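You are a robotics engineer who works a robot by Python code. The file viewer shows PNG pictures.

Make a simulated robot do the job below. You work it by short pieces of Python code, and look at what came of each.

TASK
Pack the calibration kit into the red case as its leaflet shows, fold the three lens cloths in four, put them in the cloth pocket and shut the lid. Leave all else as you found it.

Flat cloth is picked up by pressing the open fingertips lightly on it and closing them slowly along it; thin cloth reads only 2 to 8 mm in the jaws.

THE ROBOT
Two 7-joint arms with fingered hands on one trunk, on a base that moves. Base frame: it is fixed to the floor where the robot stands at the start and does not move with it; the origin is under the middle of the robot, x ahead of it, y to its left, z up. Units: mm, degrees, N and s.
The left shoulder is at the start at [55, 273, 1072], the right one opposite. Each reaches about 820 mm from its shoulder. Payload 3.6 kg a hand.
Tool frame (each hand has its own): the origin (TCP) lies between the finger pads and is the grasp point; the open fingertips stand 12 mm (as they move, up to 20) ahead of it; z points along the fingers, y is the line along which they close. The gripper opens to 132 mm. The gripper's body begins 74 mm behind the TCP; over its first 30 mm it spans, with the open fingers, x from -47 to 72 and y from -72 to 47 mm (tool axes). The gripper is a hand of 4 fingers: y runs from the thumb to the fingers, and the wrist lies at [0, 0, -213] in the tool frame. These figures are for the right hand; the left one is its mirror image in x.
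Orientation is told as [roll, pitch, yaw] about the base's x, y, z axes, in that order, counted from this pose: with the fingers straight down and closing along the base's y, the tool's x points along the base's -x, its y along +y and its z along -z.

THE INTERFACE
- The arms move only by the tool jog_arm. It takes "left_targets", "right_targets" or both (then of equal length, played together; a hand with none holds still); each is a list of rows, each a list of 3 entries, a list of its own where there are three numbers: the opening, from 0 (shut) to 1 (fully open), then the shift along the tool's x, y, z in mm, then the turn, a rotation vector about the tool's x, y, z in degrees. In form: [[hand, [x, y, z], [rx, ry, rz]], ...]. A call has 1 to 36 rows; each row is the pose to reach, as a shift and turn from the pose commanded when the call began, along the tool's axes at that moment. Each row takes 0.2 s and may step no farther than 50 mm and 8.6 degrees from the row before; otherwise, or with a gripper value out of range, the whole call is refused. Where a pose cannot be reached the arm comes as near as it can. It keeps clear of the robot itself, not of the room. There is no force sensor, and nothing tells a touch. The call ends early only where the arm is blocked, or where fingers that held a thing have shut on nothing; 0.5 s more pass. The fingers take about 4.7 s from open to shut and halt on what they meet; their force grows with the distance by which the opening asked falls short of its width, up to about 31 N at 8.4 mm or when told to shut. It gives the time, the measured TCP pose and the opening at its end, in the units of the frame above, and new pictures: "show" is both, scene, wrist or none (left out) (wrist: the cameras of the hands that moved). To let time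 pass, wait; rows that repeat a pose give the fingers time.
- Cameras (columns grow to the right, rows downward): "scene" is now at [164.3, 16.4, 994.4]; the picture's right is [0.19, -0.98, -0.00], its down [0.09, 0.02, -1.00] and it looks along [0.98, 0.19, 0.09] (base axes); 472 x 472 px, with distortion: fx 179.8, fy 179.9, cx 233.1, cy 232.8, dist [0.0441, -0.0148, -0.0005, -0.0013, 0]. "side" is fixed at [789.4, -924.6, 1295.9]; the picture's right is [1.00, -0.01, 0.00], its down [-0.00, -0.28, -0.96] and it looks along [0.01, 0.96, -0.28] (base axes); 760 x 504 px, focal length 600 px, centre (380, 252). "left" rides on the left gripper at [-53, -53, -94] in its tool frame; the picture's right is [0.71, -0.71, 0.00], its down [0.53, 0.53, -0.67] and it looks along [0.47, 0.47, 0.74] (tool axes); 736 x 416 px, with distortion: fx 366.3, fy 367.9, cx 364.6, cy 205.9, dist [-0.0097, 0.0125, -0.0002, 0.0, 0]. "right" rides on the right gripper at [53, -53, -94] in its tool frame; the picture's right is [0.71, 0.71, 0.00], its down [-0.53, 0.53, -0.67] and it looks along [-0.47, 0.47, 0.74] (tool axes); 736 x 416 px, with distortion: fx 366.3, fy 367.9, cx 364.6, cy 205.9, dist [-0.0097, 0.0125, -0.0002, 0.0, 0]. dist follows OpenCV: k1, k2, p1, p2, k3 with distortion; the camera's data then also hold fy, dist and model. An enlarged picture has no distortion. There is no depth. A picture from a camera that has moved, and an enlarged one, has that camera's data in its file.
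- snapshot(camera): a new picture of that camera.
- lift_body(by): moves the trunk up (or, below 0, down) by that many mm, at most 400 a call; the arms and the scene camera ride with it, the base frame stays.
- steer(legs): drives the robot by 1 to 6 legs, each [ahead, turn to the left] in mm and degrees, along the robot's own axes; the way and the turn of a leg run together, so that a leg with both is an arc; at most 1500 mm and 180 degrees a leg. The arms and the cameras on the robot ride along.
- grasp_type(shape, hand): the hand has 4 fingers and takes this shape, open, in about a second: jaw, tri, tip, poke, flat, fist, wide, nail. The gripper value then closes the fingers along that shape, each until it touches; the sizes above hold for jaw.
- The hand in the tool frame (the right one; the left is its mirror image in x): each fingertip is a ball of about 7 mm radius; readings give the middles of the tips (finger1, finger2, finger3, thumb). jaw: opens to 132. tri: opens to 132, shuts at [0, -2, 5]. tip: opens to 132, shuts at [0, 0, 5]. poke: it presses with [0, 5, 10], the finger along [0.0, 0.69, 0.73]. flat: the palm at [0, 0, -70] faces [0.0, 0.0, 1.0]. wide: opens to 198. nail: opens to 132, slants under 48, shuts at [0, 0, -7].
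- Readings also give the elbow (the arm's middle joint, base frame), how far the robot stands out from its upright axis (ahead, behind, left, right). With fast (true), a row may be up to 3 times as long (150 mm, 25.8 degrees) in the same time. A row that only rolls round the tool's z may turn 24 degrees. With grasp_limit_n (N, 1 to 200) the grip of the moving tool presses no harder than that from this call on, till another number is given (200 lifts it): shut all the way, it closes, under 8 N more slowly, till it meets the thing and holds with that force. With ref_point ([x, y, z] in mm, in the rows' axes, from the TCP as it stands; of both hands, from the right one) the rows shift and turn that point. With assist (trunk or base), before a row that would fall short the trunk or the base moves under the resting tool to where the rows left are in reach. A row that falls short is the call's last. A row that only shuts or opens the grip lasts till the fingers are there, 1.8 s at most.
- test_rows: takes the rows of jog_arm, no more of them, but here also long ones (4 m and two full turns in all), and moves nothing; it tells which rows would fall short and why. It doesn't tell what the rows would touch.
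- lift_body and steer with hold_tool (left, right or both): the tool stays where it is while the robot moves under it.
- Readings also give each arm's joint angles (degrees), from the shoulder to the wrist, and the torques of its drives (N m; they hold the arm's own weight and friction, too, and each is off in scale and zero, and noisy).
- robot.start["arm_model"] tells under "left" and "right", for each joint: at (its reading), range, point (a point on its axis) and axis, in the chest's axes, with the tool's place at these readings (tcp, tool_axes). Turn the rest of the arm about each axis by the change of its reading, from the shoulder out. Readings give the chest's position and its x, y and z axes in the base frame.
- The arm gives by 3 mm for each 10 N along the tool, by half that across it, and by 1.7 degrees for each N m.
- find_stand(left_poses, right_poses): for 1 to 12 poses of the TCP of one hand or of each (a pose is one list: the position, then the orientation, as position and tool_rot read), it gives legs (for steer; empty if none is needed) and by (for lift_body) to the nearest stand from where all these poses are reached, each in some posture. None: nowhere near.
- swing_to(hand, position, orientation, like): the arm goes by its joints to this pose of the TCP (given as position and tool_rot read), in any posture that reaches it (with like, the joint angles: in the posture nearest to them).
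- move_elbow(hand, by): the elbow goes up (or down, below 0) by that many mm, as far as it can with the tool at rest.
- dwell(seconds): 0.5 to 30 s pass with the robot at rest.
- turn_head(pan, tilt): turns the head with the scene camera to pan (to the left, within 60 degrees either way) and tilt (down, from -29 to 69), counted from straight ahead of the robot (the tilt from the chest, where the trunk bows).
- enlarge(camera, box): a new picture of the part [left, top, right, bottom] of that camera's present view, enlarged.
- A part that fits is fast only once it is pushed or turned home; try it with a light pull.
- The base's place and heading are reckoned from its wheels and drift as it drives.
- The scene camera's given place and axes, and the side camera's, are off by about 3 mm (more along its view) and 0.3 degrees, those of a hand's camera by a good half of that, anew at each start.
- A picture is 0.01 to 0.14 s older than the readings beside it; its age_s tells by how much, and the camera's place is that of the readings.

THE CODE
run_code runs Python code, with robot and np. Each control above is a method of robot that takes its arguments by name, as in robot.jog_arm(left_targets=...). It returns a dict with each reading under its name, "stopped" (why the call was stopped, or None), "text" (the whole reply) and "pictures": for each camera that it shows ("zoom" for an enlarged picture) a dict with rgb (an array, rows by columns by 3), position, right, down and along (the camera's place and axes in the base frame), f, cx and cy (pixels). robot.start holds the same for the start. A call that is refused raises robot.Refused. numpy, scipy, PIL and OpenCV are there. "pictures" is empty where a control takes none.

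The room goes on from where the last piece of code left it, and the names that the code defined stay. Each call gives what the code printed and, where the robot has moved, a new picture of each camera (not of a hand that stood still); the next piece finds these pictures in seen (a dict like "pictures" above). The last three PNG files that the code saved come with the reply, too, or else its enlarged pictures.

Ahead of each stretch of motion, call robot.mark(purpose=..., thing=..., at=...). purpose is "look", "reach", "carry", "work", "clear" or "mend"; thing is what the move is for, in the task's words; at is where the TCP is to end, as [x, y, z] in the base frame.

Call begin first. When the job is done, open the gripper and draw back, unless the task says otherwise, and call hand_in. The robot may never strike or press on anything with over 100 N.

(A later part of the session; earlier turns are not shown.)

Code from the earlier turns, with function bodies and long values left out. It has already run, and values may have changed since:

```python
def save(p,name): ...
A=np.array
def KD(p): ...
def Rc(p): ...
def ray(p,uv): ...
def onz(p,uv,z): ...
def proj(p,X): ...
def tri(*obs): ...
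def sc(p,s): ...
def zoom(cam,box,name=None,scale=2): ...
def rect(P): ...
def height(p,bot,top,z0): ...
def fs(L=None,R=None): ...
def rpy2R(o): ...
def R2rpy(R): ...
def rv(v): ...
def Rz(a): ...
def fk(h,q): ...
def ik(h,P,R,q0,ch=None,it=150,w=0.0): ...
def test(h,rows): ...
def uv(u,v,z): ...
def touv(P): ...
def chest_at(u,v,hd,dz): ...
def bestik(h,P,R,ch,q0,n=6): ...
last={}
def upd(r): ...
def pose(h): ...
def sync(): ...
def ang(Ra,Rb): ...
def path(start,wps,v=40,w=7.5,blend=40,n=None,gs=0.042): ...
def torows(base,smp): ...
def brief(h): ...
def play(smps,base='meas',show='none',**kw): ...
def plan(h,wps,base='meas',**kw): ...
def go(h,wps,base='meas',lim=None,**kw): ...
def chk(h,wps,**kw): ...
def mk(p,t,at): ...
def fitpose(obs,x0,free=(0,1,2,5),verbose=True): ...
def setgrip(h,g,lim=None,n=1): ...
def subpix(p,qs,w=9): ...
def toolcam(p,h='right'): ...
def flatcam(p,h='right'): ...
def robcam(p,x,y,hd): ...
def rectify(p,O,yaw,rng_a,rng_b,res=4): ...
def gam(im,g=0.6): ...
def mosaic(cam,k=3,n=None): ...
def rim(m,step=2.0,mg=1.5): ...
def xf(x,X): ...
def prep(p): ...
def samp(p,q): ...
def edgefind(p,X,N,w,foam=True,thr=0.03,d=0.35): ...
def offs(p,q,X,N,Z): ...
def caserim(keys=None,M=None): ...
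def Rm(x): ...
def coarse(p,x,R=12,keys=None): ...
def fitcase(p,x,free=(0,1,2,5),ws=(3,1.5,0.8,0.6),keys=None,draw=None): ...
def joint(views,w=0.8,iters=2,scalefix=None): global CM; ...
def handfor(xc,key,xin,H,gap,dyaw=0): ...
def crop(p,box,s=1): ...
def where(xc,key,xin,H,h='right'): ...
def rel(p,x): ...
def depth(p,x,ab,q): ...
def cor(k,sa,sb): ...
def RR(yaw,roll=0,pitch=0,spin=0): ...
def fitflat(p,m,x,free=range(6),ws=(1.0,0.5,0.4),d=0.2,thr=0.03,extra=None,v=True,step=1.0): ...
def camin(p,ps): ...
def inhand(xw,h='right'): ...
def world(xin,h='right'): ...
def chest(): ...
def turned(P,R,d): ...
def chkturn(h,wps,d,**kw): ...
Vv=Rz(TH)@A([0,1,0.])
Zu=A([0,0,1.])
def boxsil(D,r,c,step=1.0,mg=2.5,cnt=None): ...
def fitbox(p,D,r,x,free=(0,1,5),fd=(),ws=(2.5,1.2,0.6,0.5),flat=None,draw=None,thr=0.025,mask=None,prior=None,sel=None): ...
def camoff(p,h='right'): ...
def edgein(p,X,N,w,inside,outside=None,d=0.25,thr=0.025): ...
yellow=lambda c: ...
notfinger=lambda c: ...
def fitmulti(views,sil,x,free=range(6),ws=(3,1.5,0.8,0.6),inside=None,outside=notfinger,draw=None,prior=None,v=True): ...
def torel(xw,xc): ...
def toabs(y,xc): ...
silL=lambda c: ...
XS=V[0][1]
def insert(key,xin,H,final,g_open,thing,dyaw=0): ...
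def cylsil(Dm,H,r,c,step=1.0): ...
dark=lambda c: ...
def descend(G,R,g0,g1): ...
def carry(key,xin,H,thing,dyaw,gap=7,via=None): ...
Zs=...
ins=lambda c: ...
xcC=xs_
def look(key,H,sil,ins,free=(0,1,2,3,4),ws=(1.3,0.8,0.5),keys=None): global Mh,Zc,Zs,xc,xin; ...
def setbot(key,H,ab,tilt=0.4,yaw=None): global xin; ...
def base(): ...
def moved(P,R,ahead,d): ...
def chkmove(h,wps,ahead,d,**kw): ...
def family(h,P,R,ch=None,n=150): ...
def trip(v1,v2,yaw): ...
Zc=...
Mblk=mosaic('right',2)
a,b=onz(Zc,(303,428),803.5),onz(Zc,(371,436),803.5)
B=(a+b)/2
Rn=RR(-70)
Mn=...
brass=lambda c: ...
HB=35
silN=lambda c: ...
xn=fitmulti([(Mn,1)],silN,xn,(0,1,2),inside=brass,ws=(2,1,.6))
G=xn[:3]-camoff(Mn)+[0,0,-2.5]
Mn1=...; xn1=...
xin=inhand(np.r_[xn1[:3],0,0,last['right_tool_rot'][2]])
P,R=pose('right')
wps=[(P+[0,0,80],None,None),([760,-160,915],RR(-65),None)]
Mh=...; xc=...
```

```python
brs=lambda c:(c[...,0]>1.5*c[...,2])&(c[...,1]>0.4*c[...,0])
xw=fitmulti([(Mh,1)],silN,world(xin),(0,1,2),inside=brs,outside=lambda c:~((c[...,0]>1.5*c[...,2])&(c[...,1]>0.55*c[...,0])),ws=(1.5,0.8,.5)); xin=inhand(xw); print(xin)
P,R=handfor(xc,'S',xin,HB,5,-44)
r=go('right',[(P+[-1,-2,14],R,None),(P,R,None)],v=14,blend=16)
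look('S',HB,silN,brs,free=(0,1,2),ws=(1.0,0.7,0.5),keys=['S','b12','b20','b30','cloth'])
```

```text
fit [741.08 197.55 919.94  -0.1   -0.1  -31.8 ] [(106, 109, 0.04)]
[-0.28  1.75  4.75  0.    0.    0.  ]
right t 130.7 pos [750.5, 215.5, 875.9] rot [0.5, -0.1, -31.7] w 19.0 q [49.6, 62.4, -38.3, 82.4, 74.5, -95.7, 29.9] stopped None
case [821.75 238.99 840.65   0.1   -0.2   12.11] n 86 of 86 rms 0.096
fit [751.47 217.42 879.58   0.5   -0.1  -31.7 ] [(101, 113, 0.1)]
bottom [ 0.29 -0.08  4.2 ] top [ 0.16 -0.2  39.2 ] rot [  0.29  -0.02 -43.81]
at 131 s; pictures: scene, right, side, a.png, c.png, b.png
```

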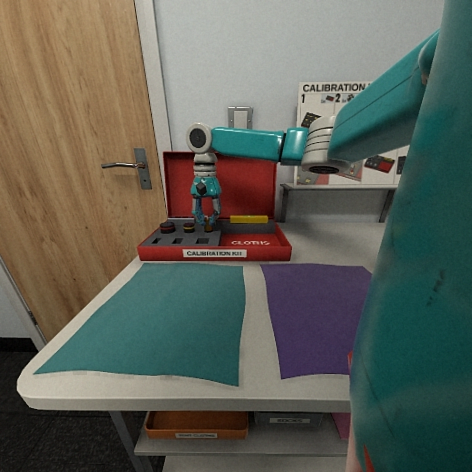

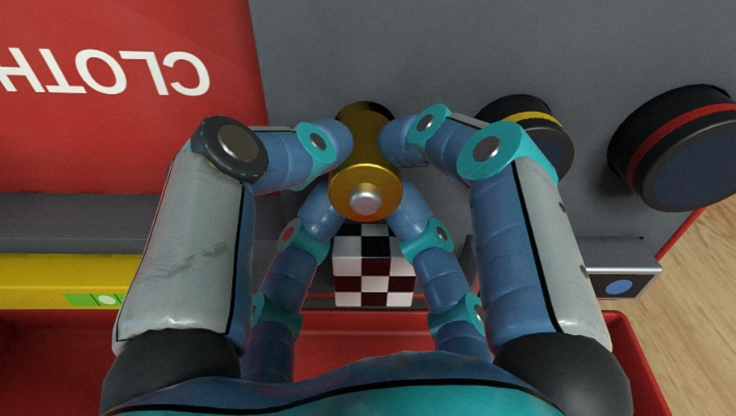

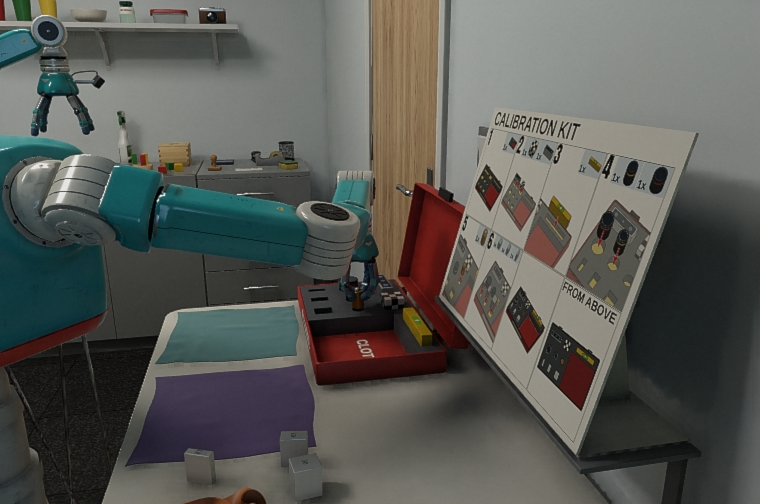

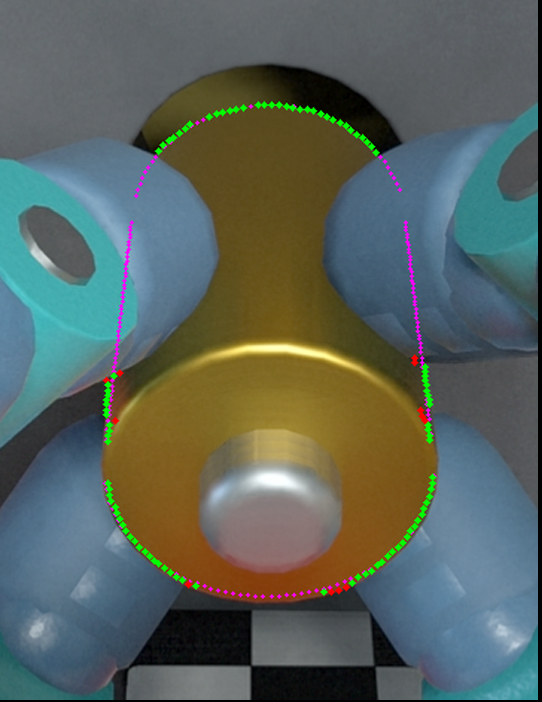

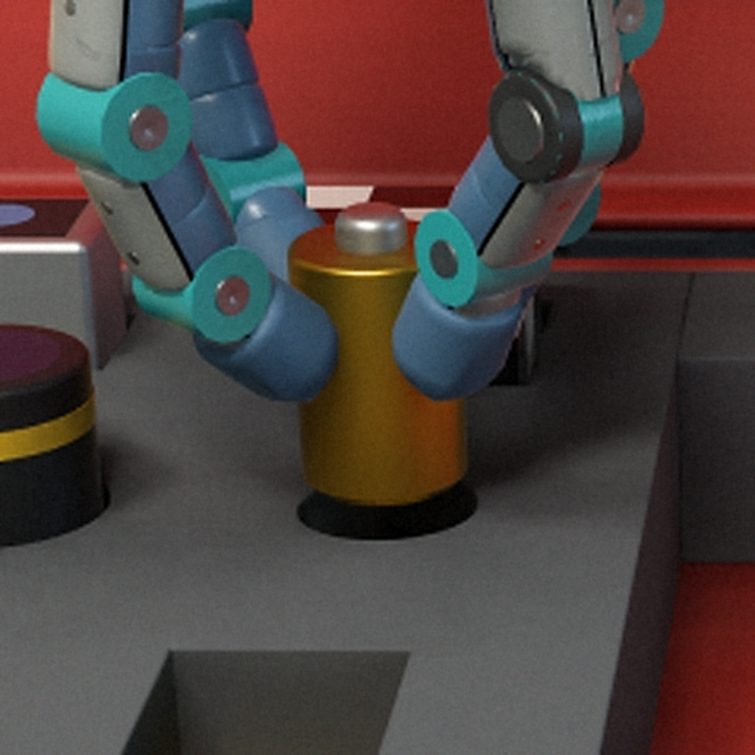

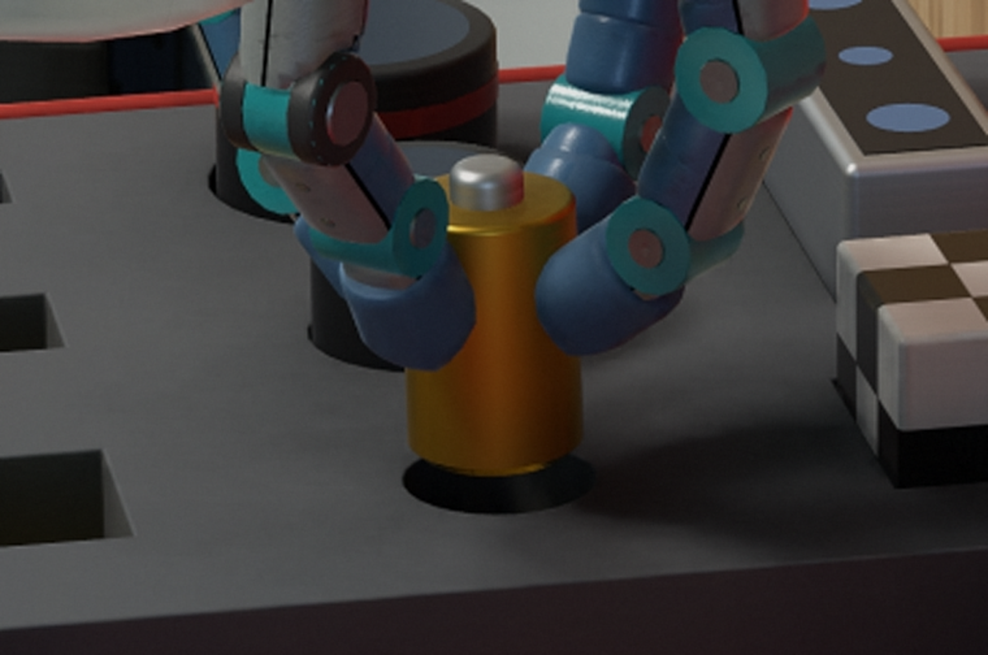

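```python
dy=setbot('S',HB,[-0.1,0.0],1.0)
print(rect([onz(Mblk,q,843) for q in [(692,277),(764,277),(762,374),(694,375)]]))
if insert('S',xin,HB,-17.2,0.27,'brass piece',dy):
    P,R=pose('right'); Gn=A([703,-291,890]); Rn=RR(17.3-90)
    mk('reach','gauge block 30',Gn-[0,0,51])
    wps=[(P+35*Zu,None,0.3),(uv(700,-150,915),RR(-55),0.42),(Gn+[0,25,10],Rn,0.42),(Gn,Rn,0.42)]
    if chk('right',wps+[(Gn-[0,0,52],None,None)],v=40,blend=40):
        r=go('right',wps,v=40,blend=40)
        Mn=mosaic('right',2); save(Mn,'a.png')
```

```text
bottom [-0.1 -0.   4.2] top [-0.23 -0.12 39.2 ] rot [  0.29  -0.02 -43.81]
(array([ 681.1, -233.5,  843. ]), array([18.8, 32.7, 19.8, 33. ]), array([  93.3,    4. ,  -85.6, -177.7]))
right t 132.2 pos [750.5, 215.8, 866.9] rot [-0.1, -0.1, -31.8] w 19.0 q [49.3, 61.6, -38.8, 81.3, 74.1, -95.3, 29.4] stopped None
bottom [-0.29  0.04 -4.82] top [-0.17  0.19 30.18] rot [ -0.31  -0.03 -43.91]
right t 133.2 pos [751.5, 215.5, 854.3] rot [-0.1, -0.1, -31.8] w 19.0 q [48.5, 61.0, -39.1, 80.5, 73.3, -94.0, 28.9] stopped None
bottom [  0.58  -0.49 -17.42] top [ 0.7  -0.34 17.58] rot [ -0.31  -0.03 -43.91]
right t 134.5 pos [751.6, 215.4, 854.9] rot [-0.1, -0.1, -31.8] w 35.8 q [48.5, 61.0, -39.1, 80.5, 73.3, -94.0, 28.9] stopped None
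[[24.2, 0.4, 4.7], [-1.0, 24.1, 6.1], [-24.1, -0.2, 5.4], [-0.5, -24.3, 4.8]]
18 every row is in reach
right t 138.8 pos [701.7, -291.1, 886.1] rot [0.2, 0.1, -72.8] w 53.8 q [29.5, 145.6, -104.3, 126.3, 131.6, -23.9, -0.1] stopped None
at 139 s; pictures: scene, right, side, a.png
```

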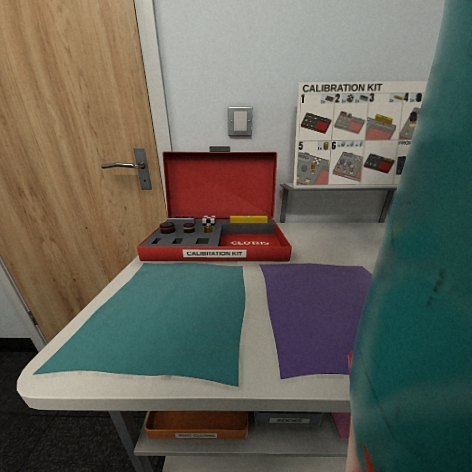

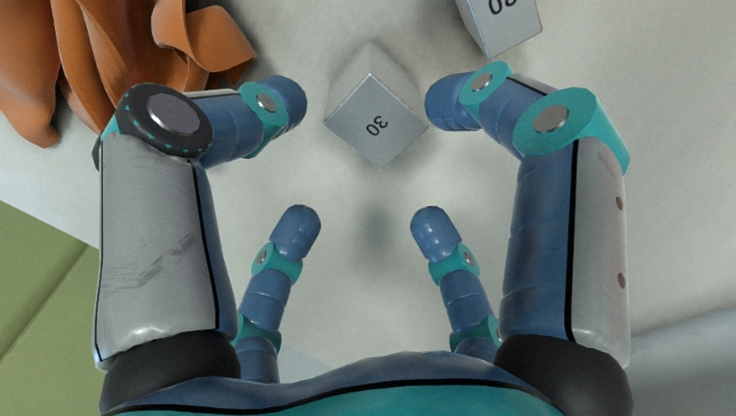

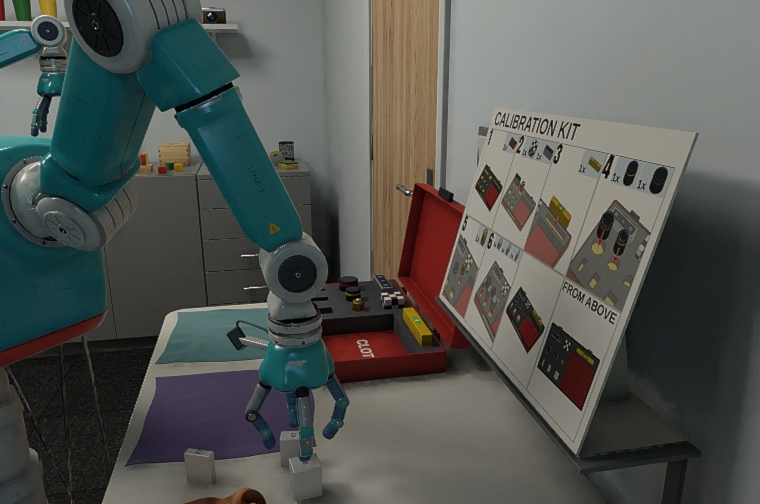

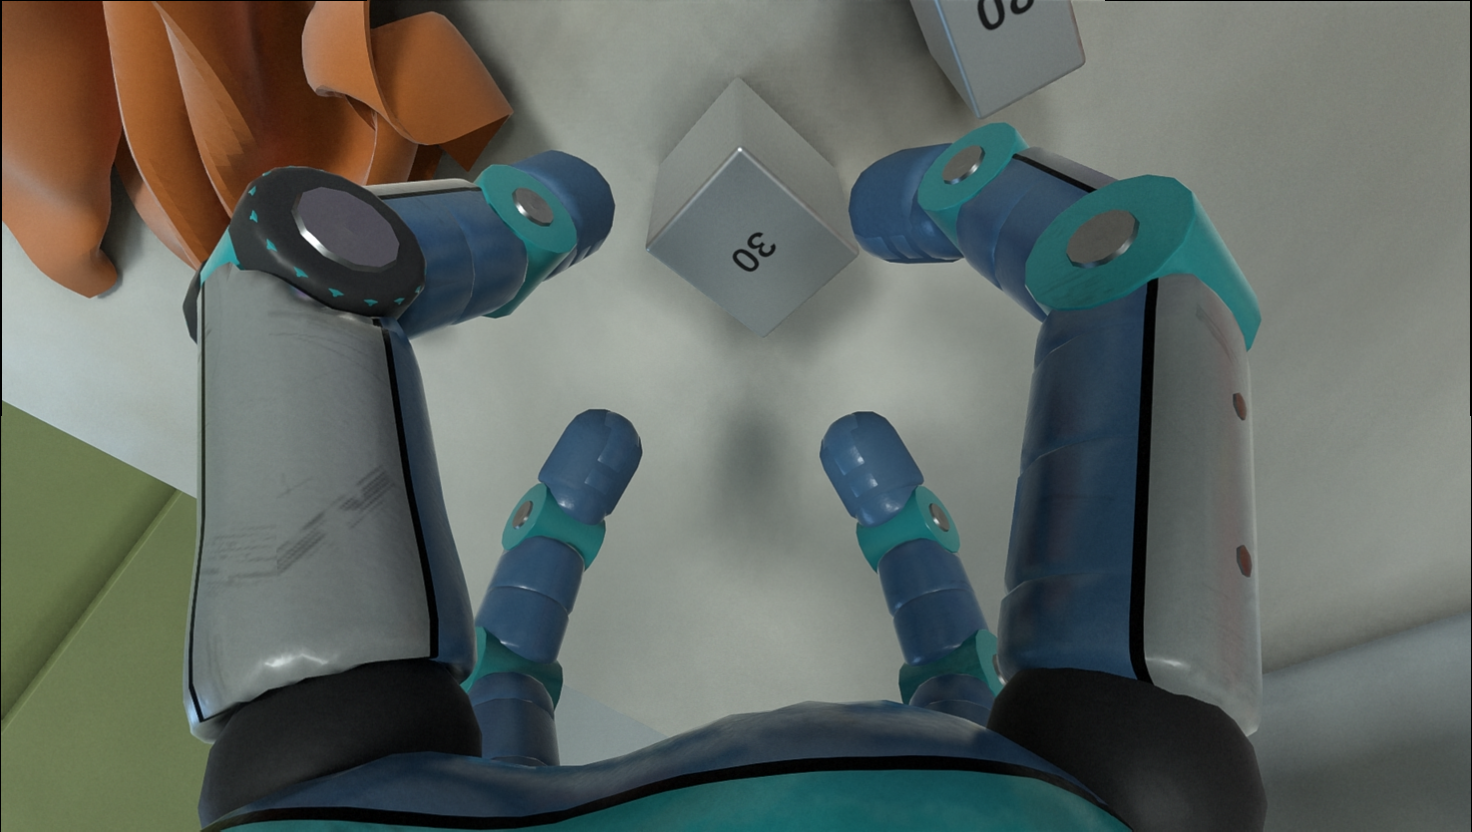

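```python
def blockfit(M,qs,w,yaw0):
    global silB
    c,e,an=rect([onz(M,q,843) for q in qs]); print(c,e,an)
    yw=np.mean([(a-yaw0+45)%90-45+yaw0 for a in an]); silB=lambda c:boxsil([35,w,40],0.8,c,step=0.7,mg=1.5)
    return fitmulti([(M,1)],silB,np.r_[c,0,0,yw],(0,1,2,5),ws=(1.5,1,.6),outside=None)
def blockdown(xn,g0,g1,spin=-90):
    global Mn1,xn1,Rn
    G=xn[:3]-camoff(Mn)+[0,0,-4.5]; Rn=RR(xn[5]+spin); print(G)
    if abs(xn[2]-843)<3 and descend(G,Rn,g0,g1):
        Mn1=mosaic('right',2); xn1=fitmulti([(Mn1,1)],silB,xn,(0,1,2,5),ws=(1.5,1,.6),draw='b.png'); print(inhand(xn1-np.r_[camoff(Mn1),0,0,0]))
xn=blockfit(Mn,[(741,146),(646,247),(764,337),(860,253)],30,17)
blockdown(xn,0.38,0.35)
```

```text
[ 706.3 -286.1  843. ] [29.1 34.5 29.3 34.2] [ -70.4   19.7  110.2 -160. ]
fit [ 706.23 -286.22  843.61    0.      0.     19.94] [(240, 291, 0.07)]
[ 706.56 -287.82  839.12]
5 every row is in reach
right t 140.1 pos [706.9, -287.4, 838.7] rot [0.1, 0.2, -70.2] w 45.4 q [27.3, 135.8, -106.0, 123.7, 128.0, -16.1, 2.3] stopped None
[[29.9, 0.4, 5.0], [0.2, 28.8, 5.2], [-28.6, -0.6, 4.6], [0.2, -30.4, 6.1]]
fit [ 706.06 -286.21  844.04    0.      0.     20.47] [(144, 211, 0.09)]
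[-0.07 -0.61  5.44 -0.2   0.1  90.67]
at 140 s; pictures: scene, right, side, b.png
```

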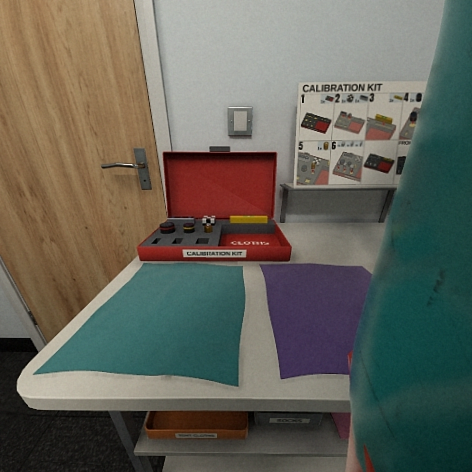

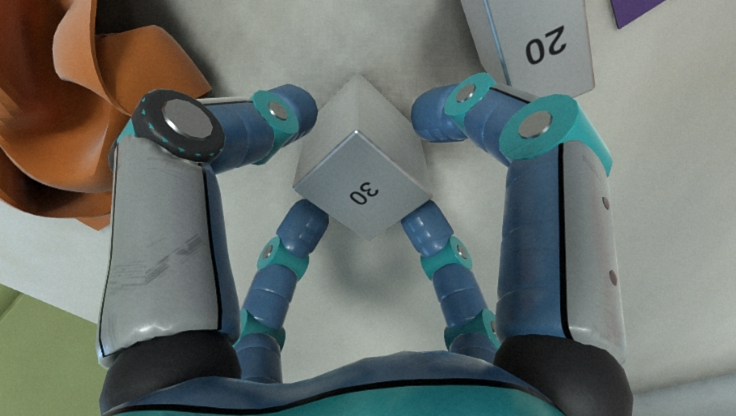

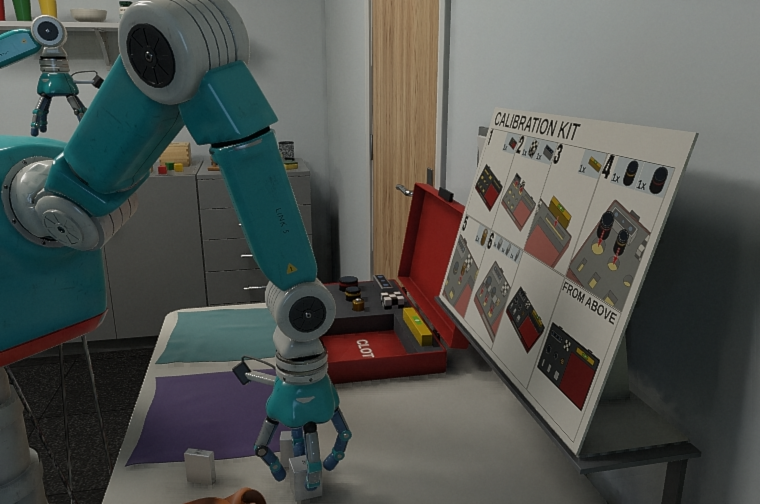

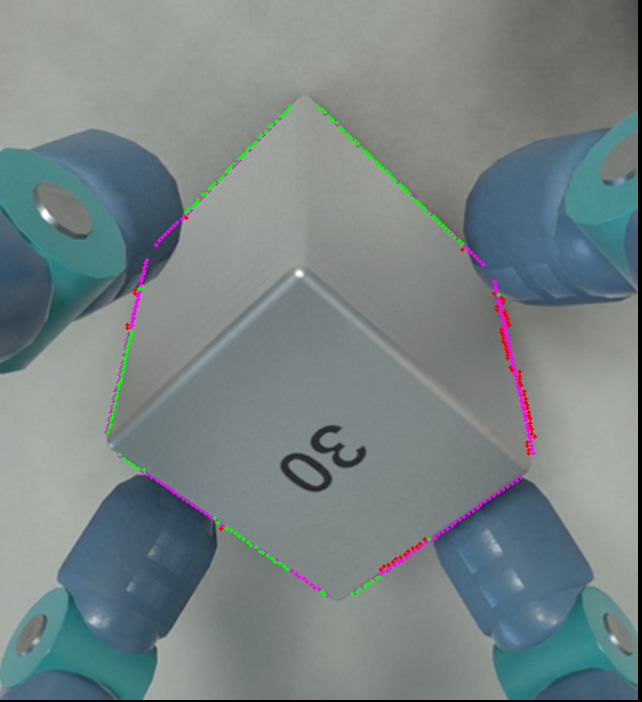

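```python
def blockcarry(key,thing,w,via=None):
    global xin
    setgrip('right',0,20)
    xin=inhand(np.r_[xn1[:3],0,0,(xn[5]+xn1[5])/2]); xin[:2]=inhand(np.r_[pose('right')[0]+camoff(Mn1),0,0,0])[:2]+[0,0.5]
    if carry(key,xin,40,thing,0,gap=5,via=via):
        look(key,40,silB,None,free=(0,1,2,5),ws=(1.2,0.8,0.5),keys=[k for k in empty])
empty=['b12','b20','b30','cloth']
blockcarry('b30','gauge block 30',30,via=[(uv(680,-250,905),None,None)])
```

```text
right t 141.8 pos [706.3, -287.0, 838.0] rot [0.1, 0.2, -70.2] w 29.4 q [27.0, 135.7, -105.8, 123.8, 127.8, -15.8, 2.5] stopped None
[[17.0, 0.0, 3.9], [0.2, 20.8, 4.6], [-20.1, -0.1, 3.9], [0.1, -20.8, 5.8]]
19 right hand would fall short: row 17, 18, 19 (row 17: joint 1, 2 at its end (1 is at the shoulder); short by 6.0 mm and 0.0 degrees; another posture of the arm reaches the last pose; with assist the robot looks for a place from which the rows are in reach)
at 142 s; pictures: scene, right, side
```

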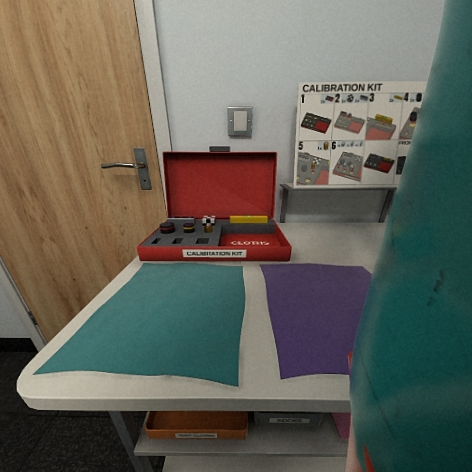

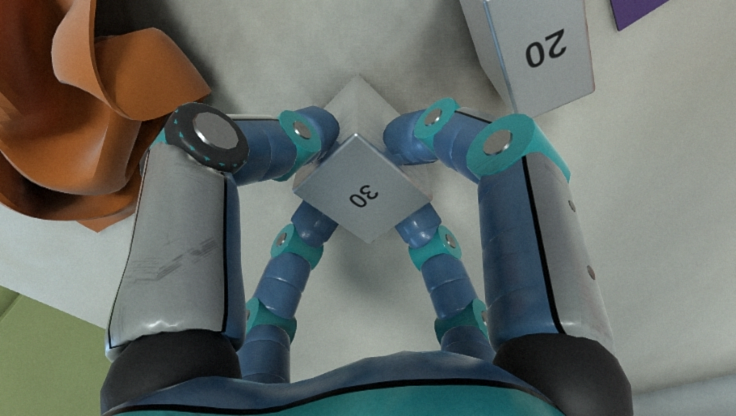

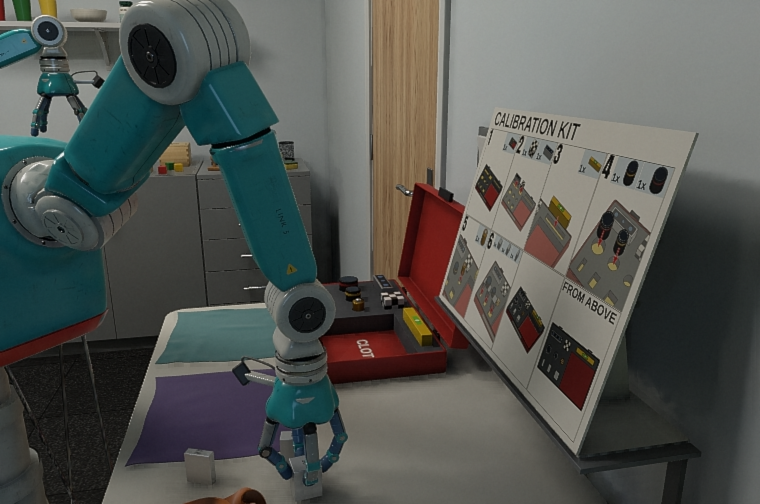

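```python
def trycarry(key,xin,H,thing,dyaw,gap,vias):
    P0,R0_=pose('right'); P,R=handfor(xc,key,xin,H,gap,dyaw)
    for lift,via in vias:
        wps=[(P0+lift,None,None)]+via+[(P+[0,0,28]-8*Vv,R,None),(P+[0,0,10],R,None)]
        s=plan('right',wps,v=38,blend=50); s+=path(s[-1],[(P,R,None)],n=2,blend=0)
        t=robot.test_rows(right_targets=torows(pose('right'),s+[(P-[0,0,gap+19],R,0)]))['text'].split('\n')[0]; print(t[:150])
        if 'every row' in t:
            mk('carry',thing,P-[0,0,gap+18.5]); play({'right':s}); print(last['right_fingertips']); return not last['stopped']
    return False
VIAS=[(A([0,0,55]),[(uv(u,-330,902),None,None),(uv(u,-150,902),None,None)]) for u in (720,760,690,790)]
if trycarry('b30',xin,40,'gauge block 30',0,5,VIAS):
    look('b30',40,silB,None,free=(0,1,2,5),ws=(2,1.2,0.8,0.5),keys=empty)
```

```text
every row is in reach
right t 147.0 pos [679.3, 207.4, 880.2] rot [0.3, 0.4, -77.9] w 29.4 q [48.5, 63.7, -40.4, 98.0, 76.6, -96.3, 90.5] stopped None
[[17.0, 0.0, 3.9], [0.2, 20.8, 4.6], [-20.1, -0.1, 3.9], [0.1, -20.8, 5.8]]
case [821.64 239.18 841.74   0.1   -0.2   12.14] n 99 of 107 rms 0.089
fit [678.85 208.46 885.16   0.2   -0.2   11.97] [(133, 182, 0.1)]
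bottom [-2.37  0.19  3.93] top [-2.37  0.12 43.93] rot [ 0.1  -0.   -0.17]
at 147 s; pictures: scene, right, side, a.png, c.png, b.png
```

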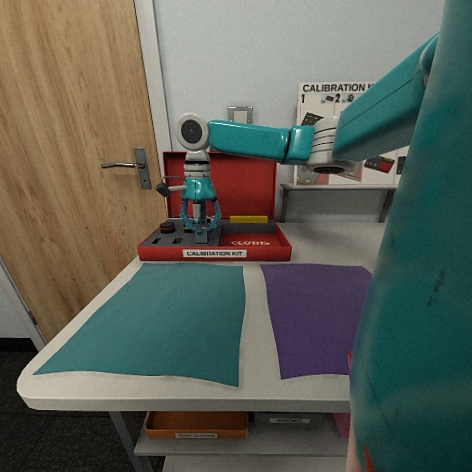

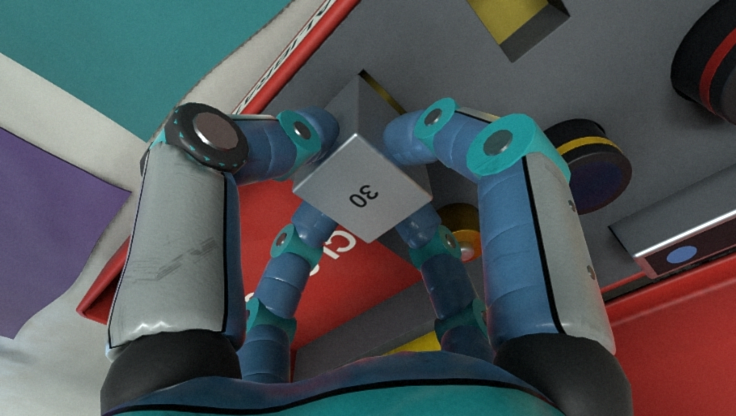

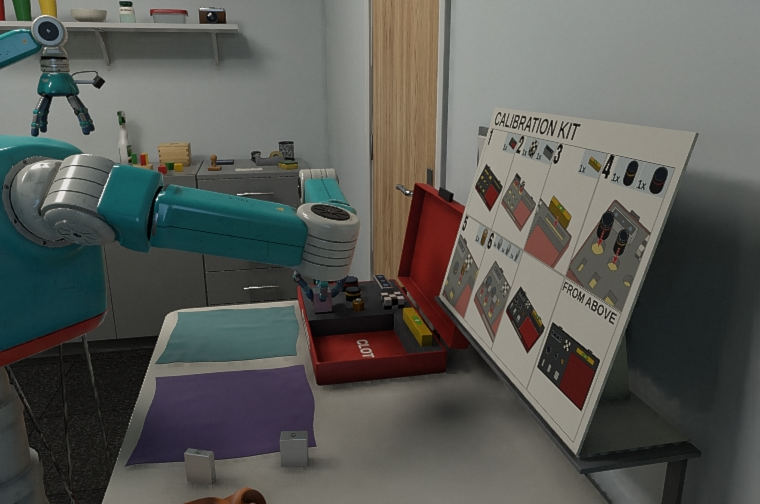

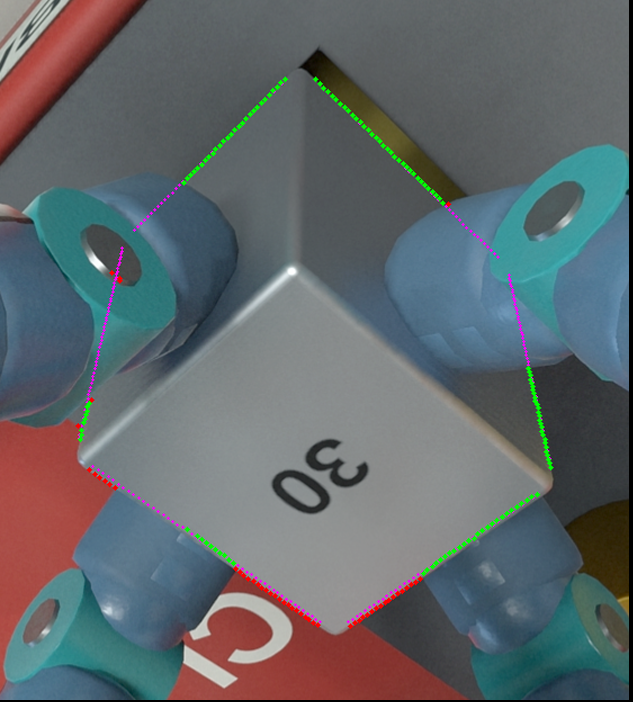

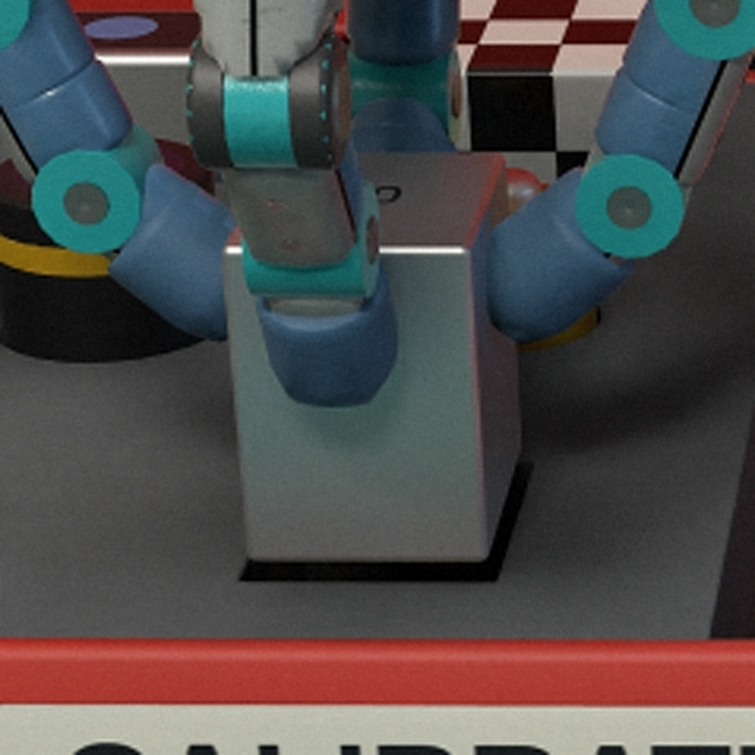

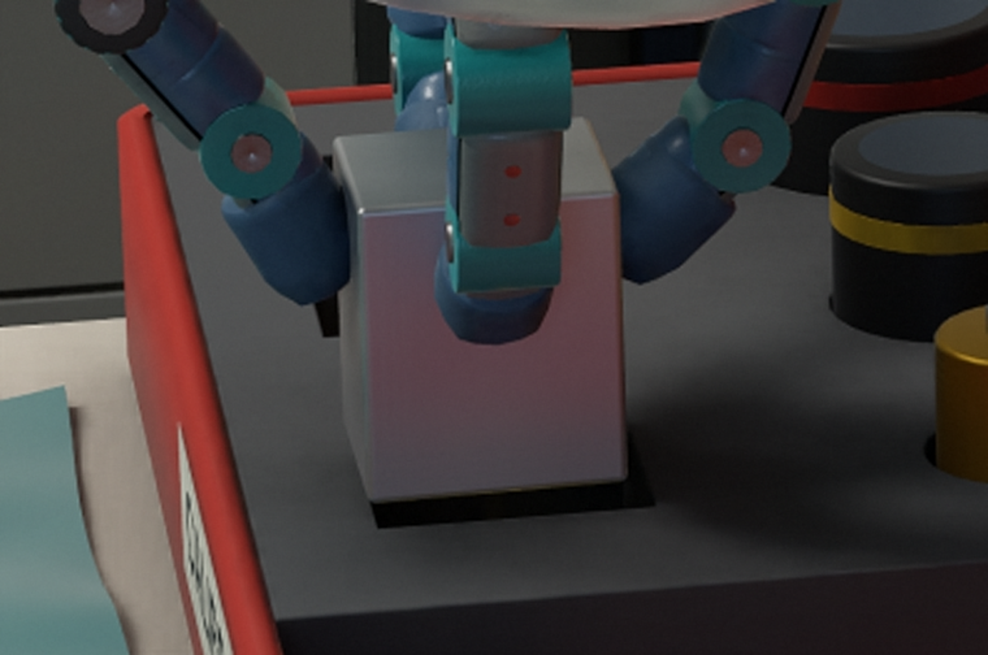

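```python
def allviews(key,H,sil,ins=None,ws=(1.0,0.7,0.5),free=range(6)):
    global xin,xcC
    xcC=fitcase(Zc,coarse(Zc,xcC,3,keys=empty),(0,1),ws=(1.5,1),keys=empty)
    y=fitmulti([(rel(Mh,xc),1),(rel(Zc,xcC),0.6),(rel(Zs,XS),1)],sil,torel(world(xin),xc),free,ws=ws,inside=ins,draw='a.png'); xin=inhand(toabs(y,xc)); where(xc,key,xin,H)
allviews('b30',40,silB)
```

```text
case [822.89 236.43 841.47   0.1   -0.2   12.09] n 40 of 58 rms 0.126
fit [-145.82   -0.2    43.2    -0.64    0.1     0.74] [(63, 180, 0.44), (217, 217, 0.07), (191, 235, 0.08)]
bottom [-2.35 -0.61  3.2 ] top [-2.28 -0.16 43.2 ] rot [-0.64  0.1   0.74]
at 147 s; pictures: a.png
```

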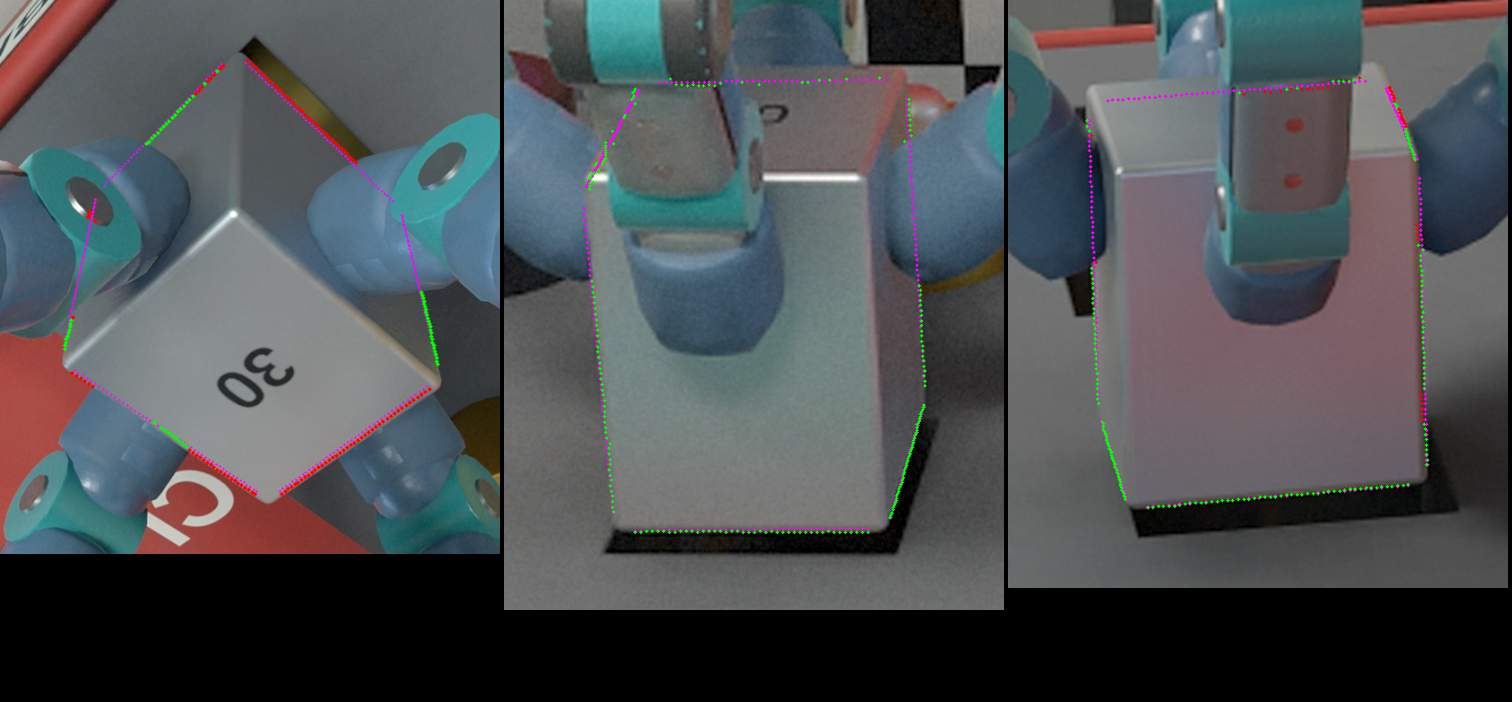

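```python
xin0=xin.copy()
for H in (41,41.5,42):
    xin=xin0+[0,0,H-40,0,0,0]; allviews('b30',H,lambda c:boxsil([35,30,H],0.8,c,step=0.7,mg=1.5))
```

```text
case [822.88 236.43 841.47   0.1   -0.2   12.09] n 40 of 58 rms 0.122
fit [-145.98   -0.15   44.18   -0.71   -0.18    0.73] [(128, 177, 0.22), (220, 220, 0.09), (198, 227, 0.06)]
bottom [-2.31 -0.62  3.18] top [-2.44 -0.11 44.18] rot [-0.71 -0.18  0.73]
case [822.88 236.44 841.47   0.1   -0.2   12.09] n 40 of 58 rms 0.113
fit [-146.05    0.1    44.58   -1.03   -0.3     0.66] [(123, 174, 0.22), (203, 203, 0.09), (202, 239, 0.08)]
bottom [-2.29 -0.6   3.09] top [-2.52  0.14 44.58] rot [-1.03 -0.3   0.66]
case [822.88 236.45 841.47   0.1   -0.2   12.09] n 40 of 58 rms 0.118
fit [-146.2     0.2    45.03   -1.14   -0.56    0.51] [(84, 175, 0.31), (192, 197, 0.09), (215, 241, 0.1)]
bottom [-2.26 -0.59  3.04] top [-2.67  0.23 45.03] rot [-1.14 -0.56  0.51]
at 147 s; pictures: a.png
```

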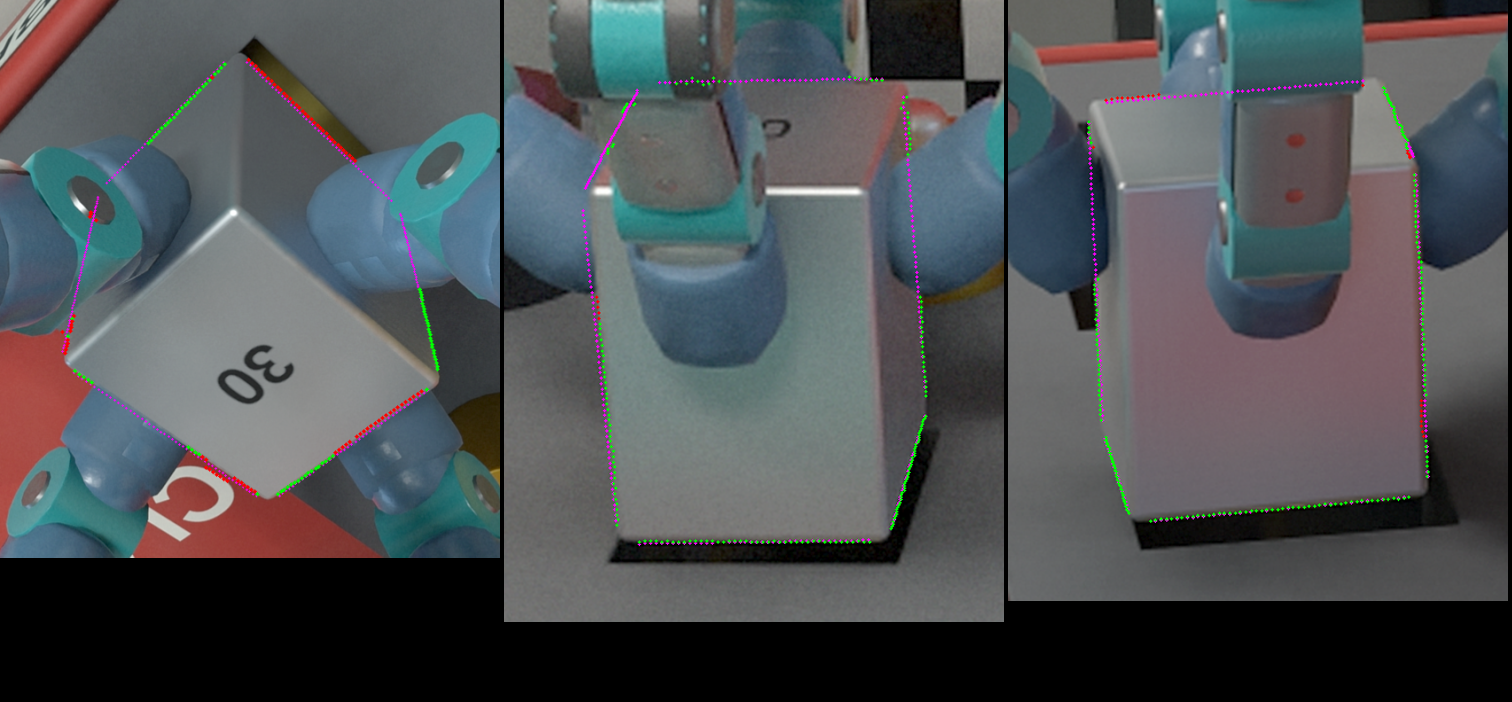

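```python
HK=41.5
xin=xin+[0,0,-0.5,0,0,0]; setbot('b30',HK,[-2.3,-0.4],0.4,yaw=0.45)
if insert('b30',xin,HK,-18.2,0.33,'gauge block 30'):
    empty=['b12','b20','cloth']
    P,R=pose('right'); Gn=A([683,-232,888]); Rn=RR(3-90)
    for u in (720,760,690):
        wps=[(P+38*Zu,None,0.35),(uv(u,-150,908),None,0.40),(uv(u-30,-300,903),Rn,0.40),(Gn,Rn,0.40)]
        if chk('right',wps+[(Gn-[0,0,52],None,None)],v=40,blend=40):
            mk('reach','gauge block 20',Gn-[0,0,49])
            r=go('right',wps,v=40,blend=40)
            Mn=mosaic('right',2); save(Mn,'a.png'); break
```

```text
bottom [-2.3  -0.4   3.04] top [-2.46 -0.07 44.54] rot [-0.45 -0.22  0.45]
right t 148.2 pos [681.3, 208.1, 871.9] rot [0.2, 0.8, -78.4] w 29.4 q [47.6, 63.5, -40.5, 97.4, 75.9, -95.1, 90.4] stopped None
bottom [-0.28  0.1  -5.26] top [-0.37  0.14 36.24] rot [-0.06 -0.13 -0.05]
right t 149.5 pos [682.1, 207.8, 859.5] rot [0.2, 0.8, -78.4] w 29.4 q [46.6, 62.9, -41.0, 96.7, 74.9, -93.8, 89.9] stopped None
bottom [  0.39  -0.38 -17.67] top [ 0.3  -0.34 23.83] rot [-0.06 -0.13 -0.05]
right t 150.9 pos [681.7, 208.0, 859.4] rot [-0.3, 0.8, -78.4] w 42.6 q [46.6, 62.8, -40.9, 96.3, 75.3, -93.9, 89.5] stopped None
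[[27.6, -0.2, 4.8], [-0.2, 27.5, 4.7], [-27.6, 0.2, 4.8], [-0.5, -28.4, 5.0]]
16 every row is in reach
right t 155.0 pos [682.1, -231.7, 886.9] rot [0.3, 0.1, -87.0] w 51.2 q [18.5, 145.3, -88.9, 135.4, 122.5, -19.1, 34.1] stopped None
at 155 s; pictures: scene, right, side, a.png
```

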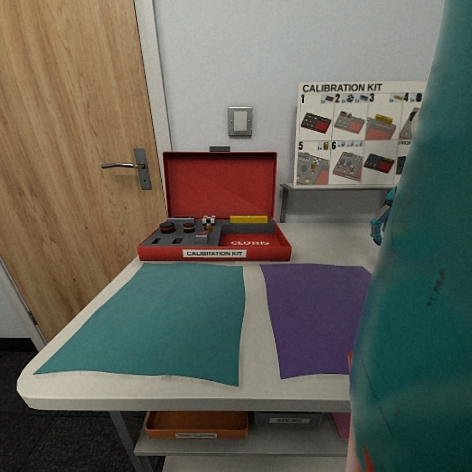

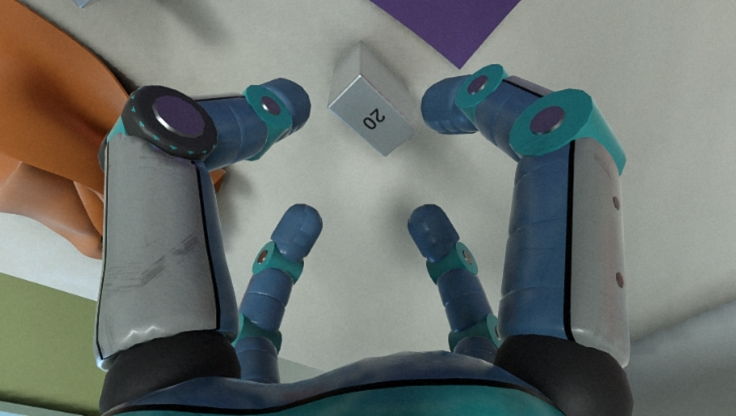

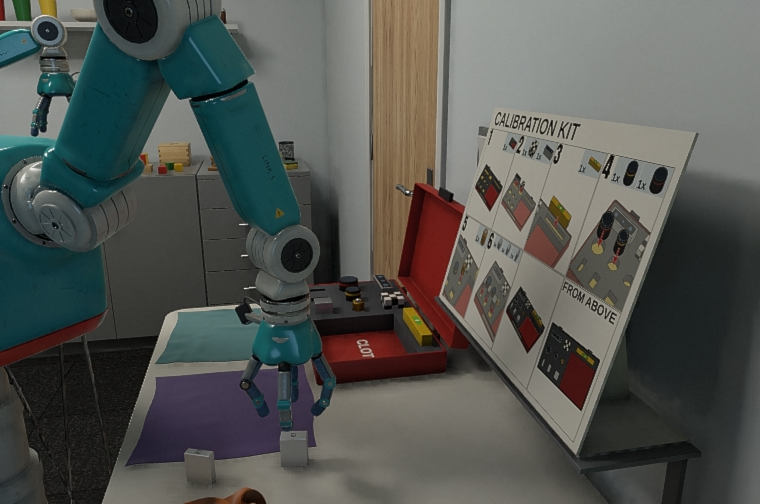

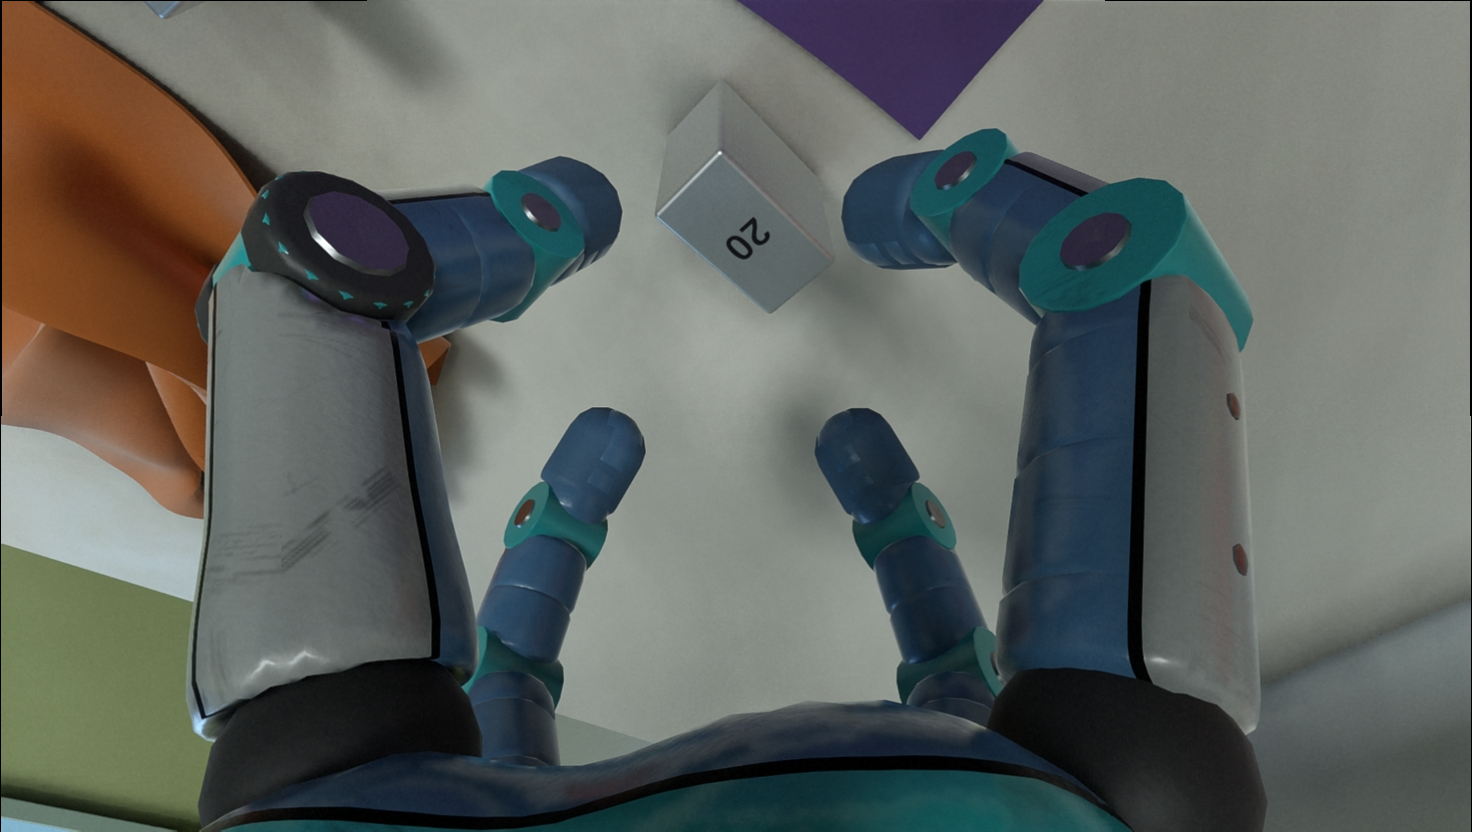

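```python
def blockfit(M,qs,w,yaw0):
    global silB
    c,e,an=rect([onz(M,q,844) for q in qs]); print(c,e,an)
    yw=np.mean([(a-yaw0+45)%90-45+yaw0 for a in an]); silB=lambda c:boxsil([35,w,HK],0.8,c,step=0.7,mg=1.5)
    return fitmulti([(M,1)],silB,np.r_[c,0,0,yw],(0,1,2,5),ws=(1.5,1,.6),outside=None)
xn=blockfit(Mn,[(721,150),(656,214),(771,314),(835,258)],20,3)
blockdown(xn,0.37,0.34)
```

```text
[ 684.1 -227.2  844. ] [18.7 34.4 19.3 33.5] [ -87.3    2.7   95.5 -176.3]
fit [ 685.11 -228.11  842.56    0.      0.      3.18] [(201, 252, 0.06)]
[ 685.42 -229.65  838.07]
6 every row is in reach
right t 156.6 pos [685.8, -229.4, 838.4] rot [-0.3, 0.0, -86.9] w 46.2 q [5.1, 135.2, -81.3, 132.3, 113.0, -9.9, 46.1] stopped None
[[28.8, -0.3, 4.9], [-0.3, 29.1, 4.7], [-30.3, -0.1, 5.3], [0.3, -29.2, 5.2]]
fit [ 684.75 -227.75  843.17    0.      0.      2.98] [(181, 198, 0.05)]
[ 0.23 -0.68  4.74  0.   -0.3  89.88]
at 157 s; pictures: scene, right, side, b.png
```

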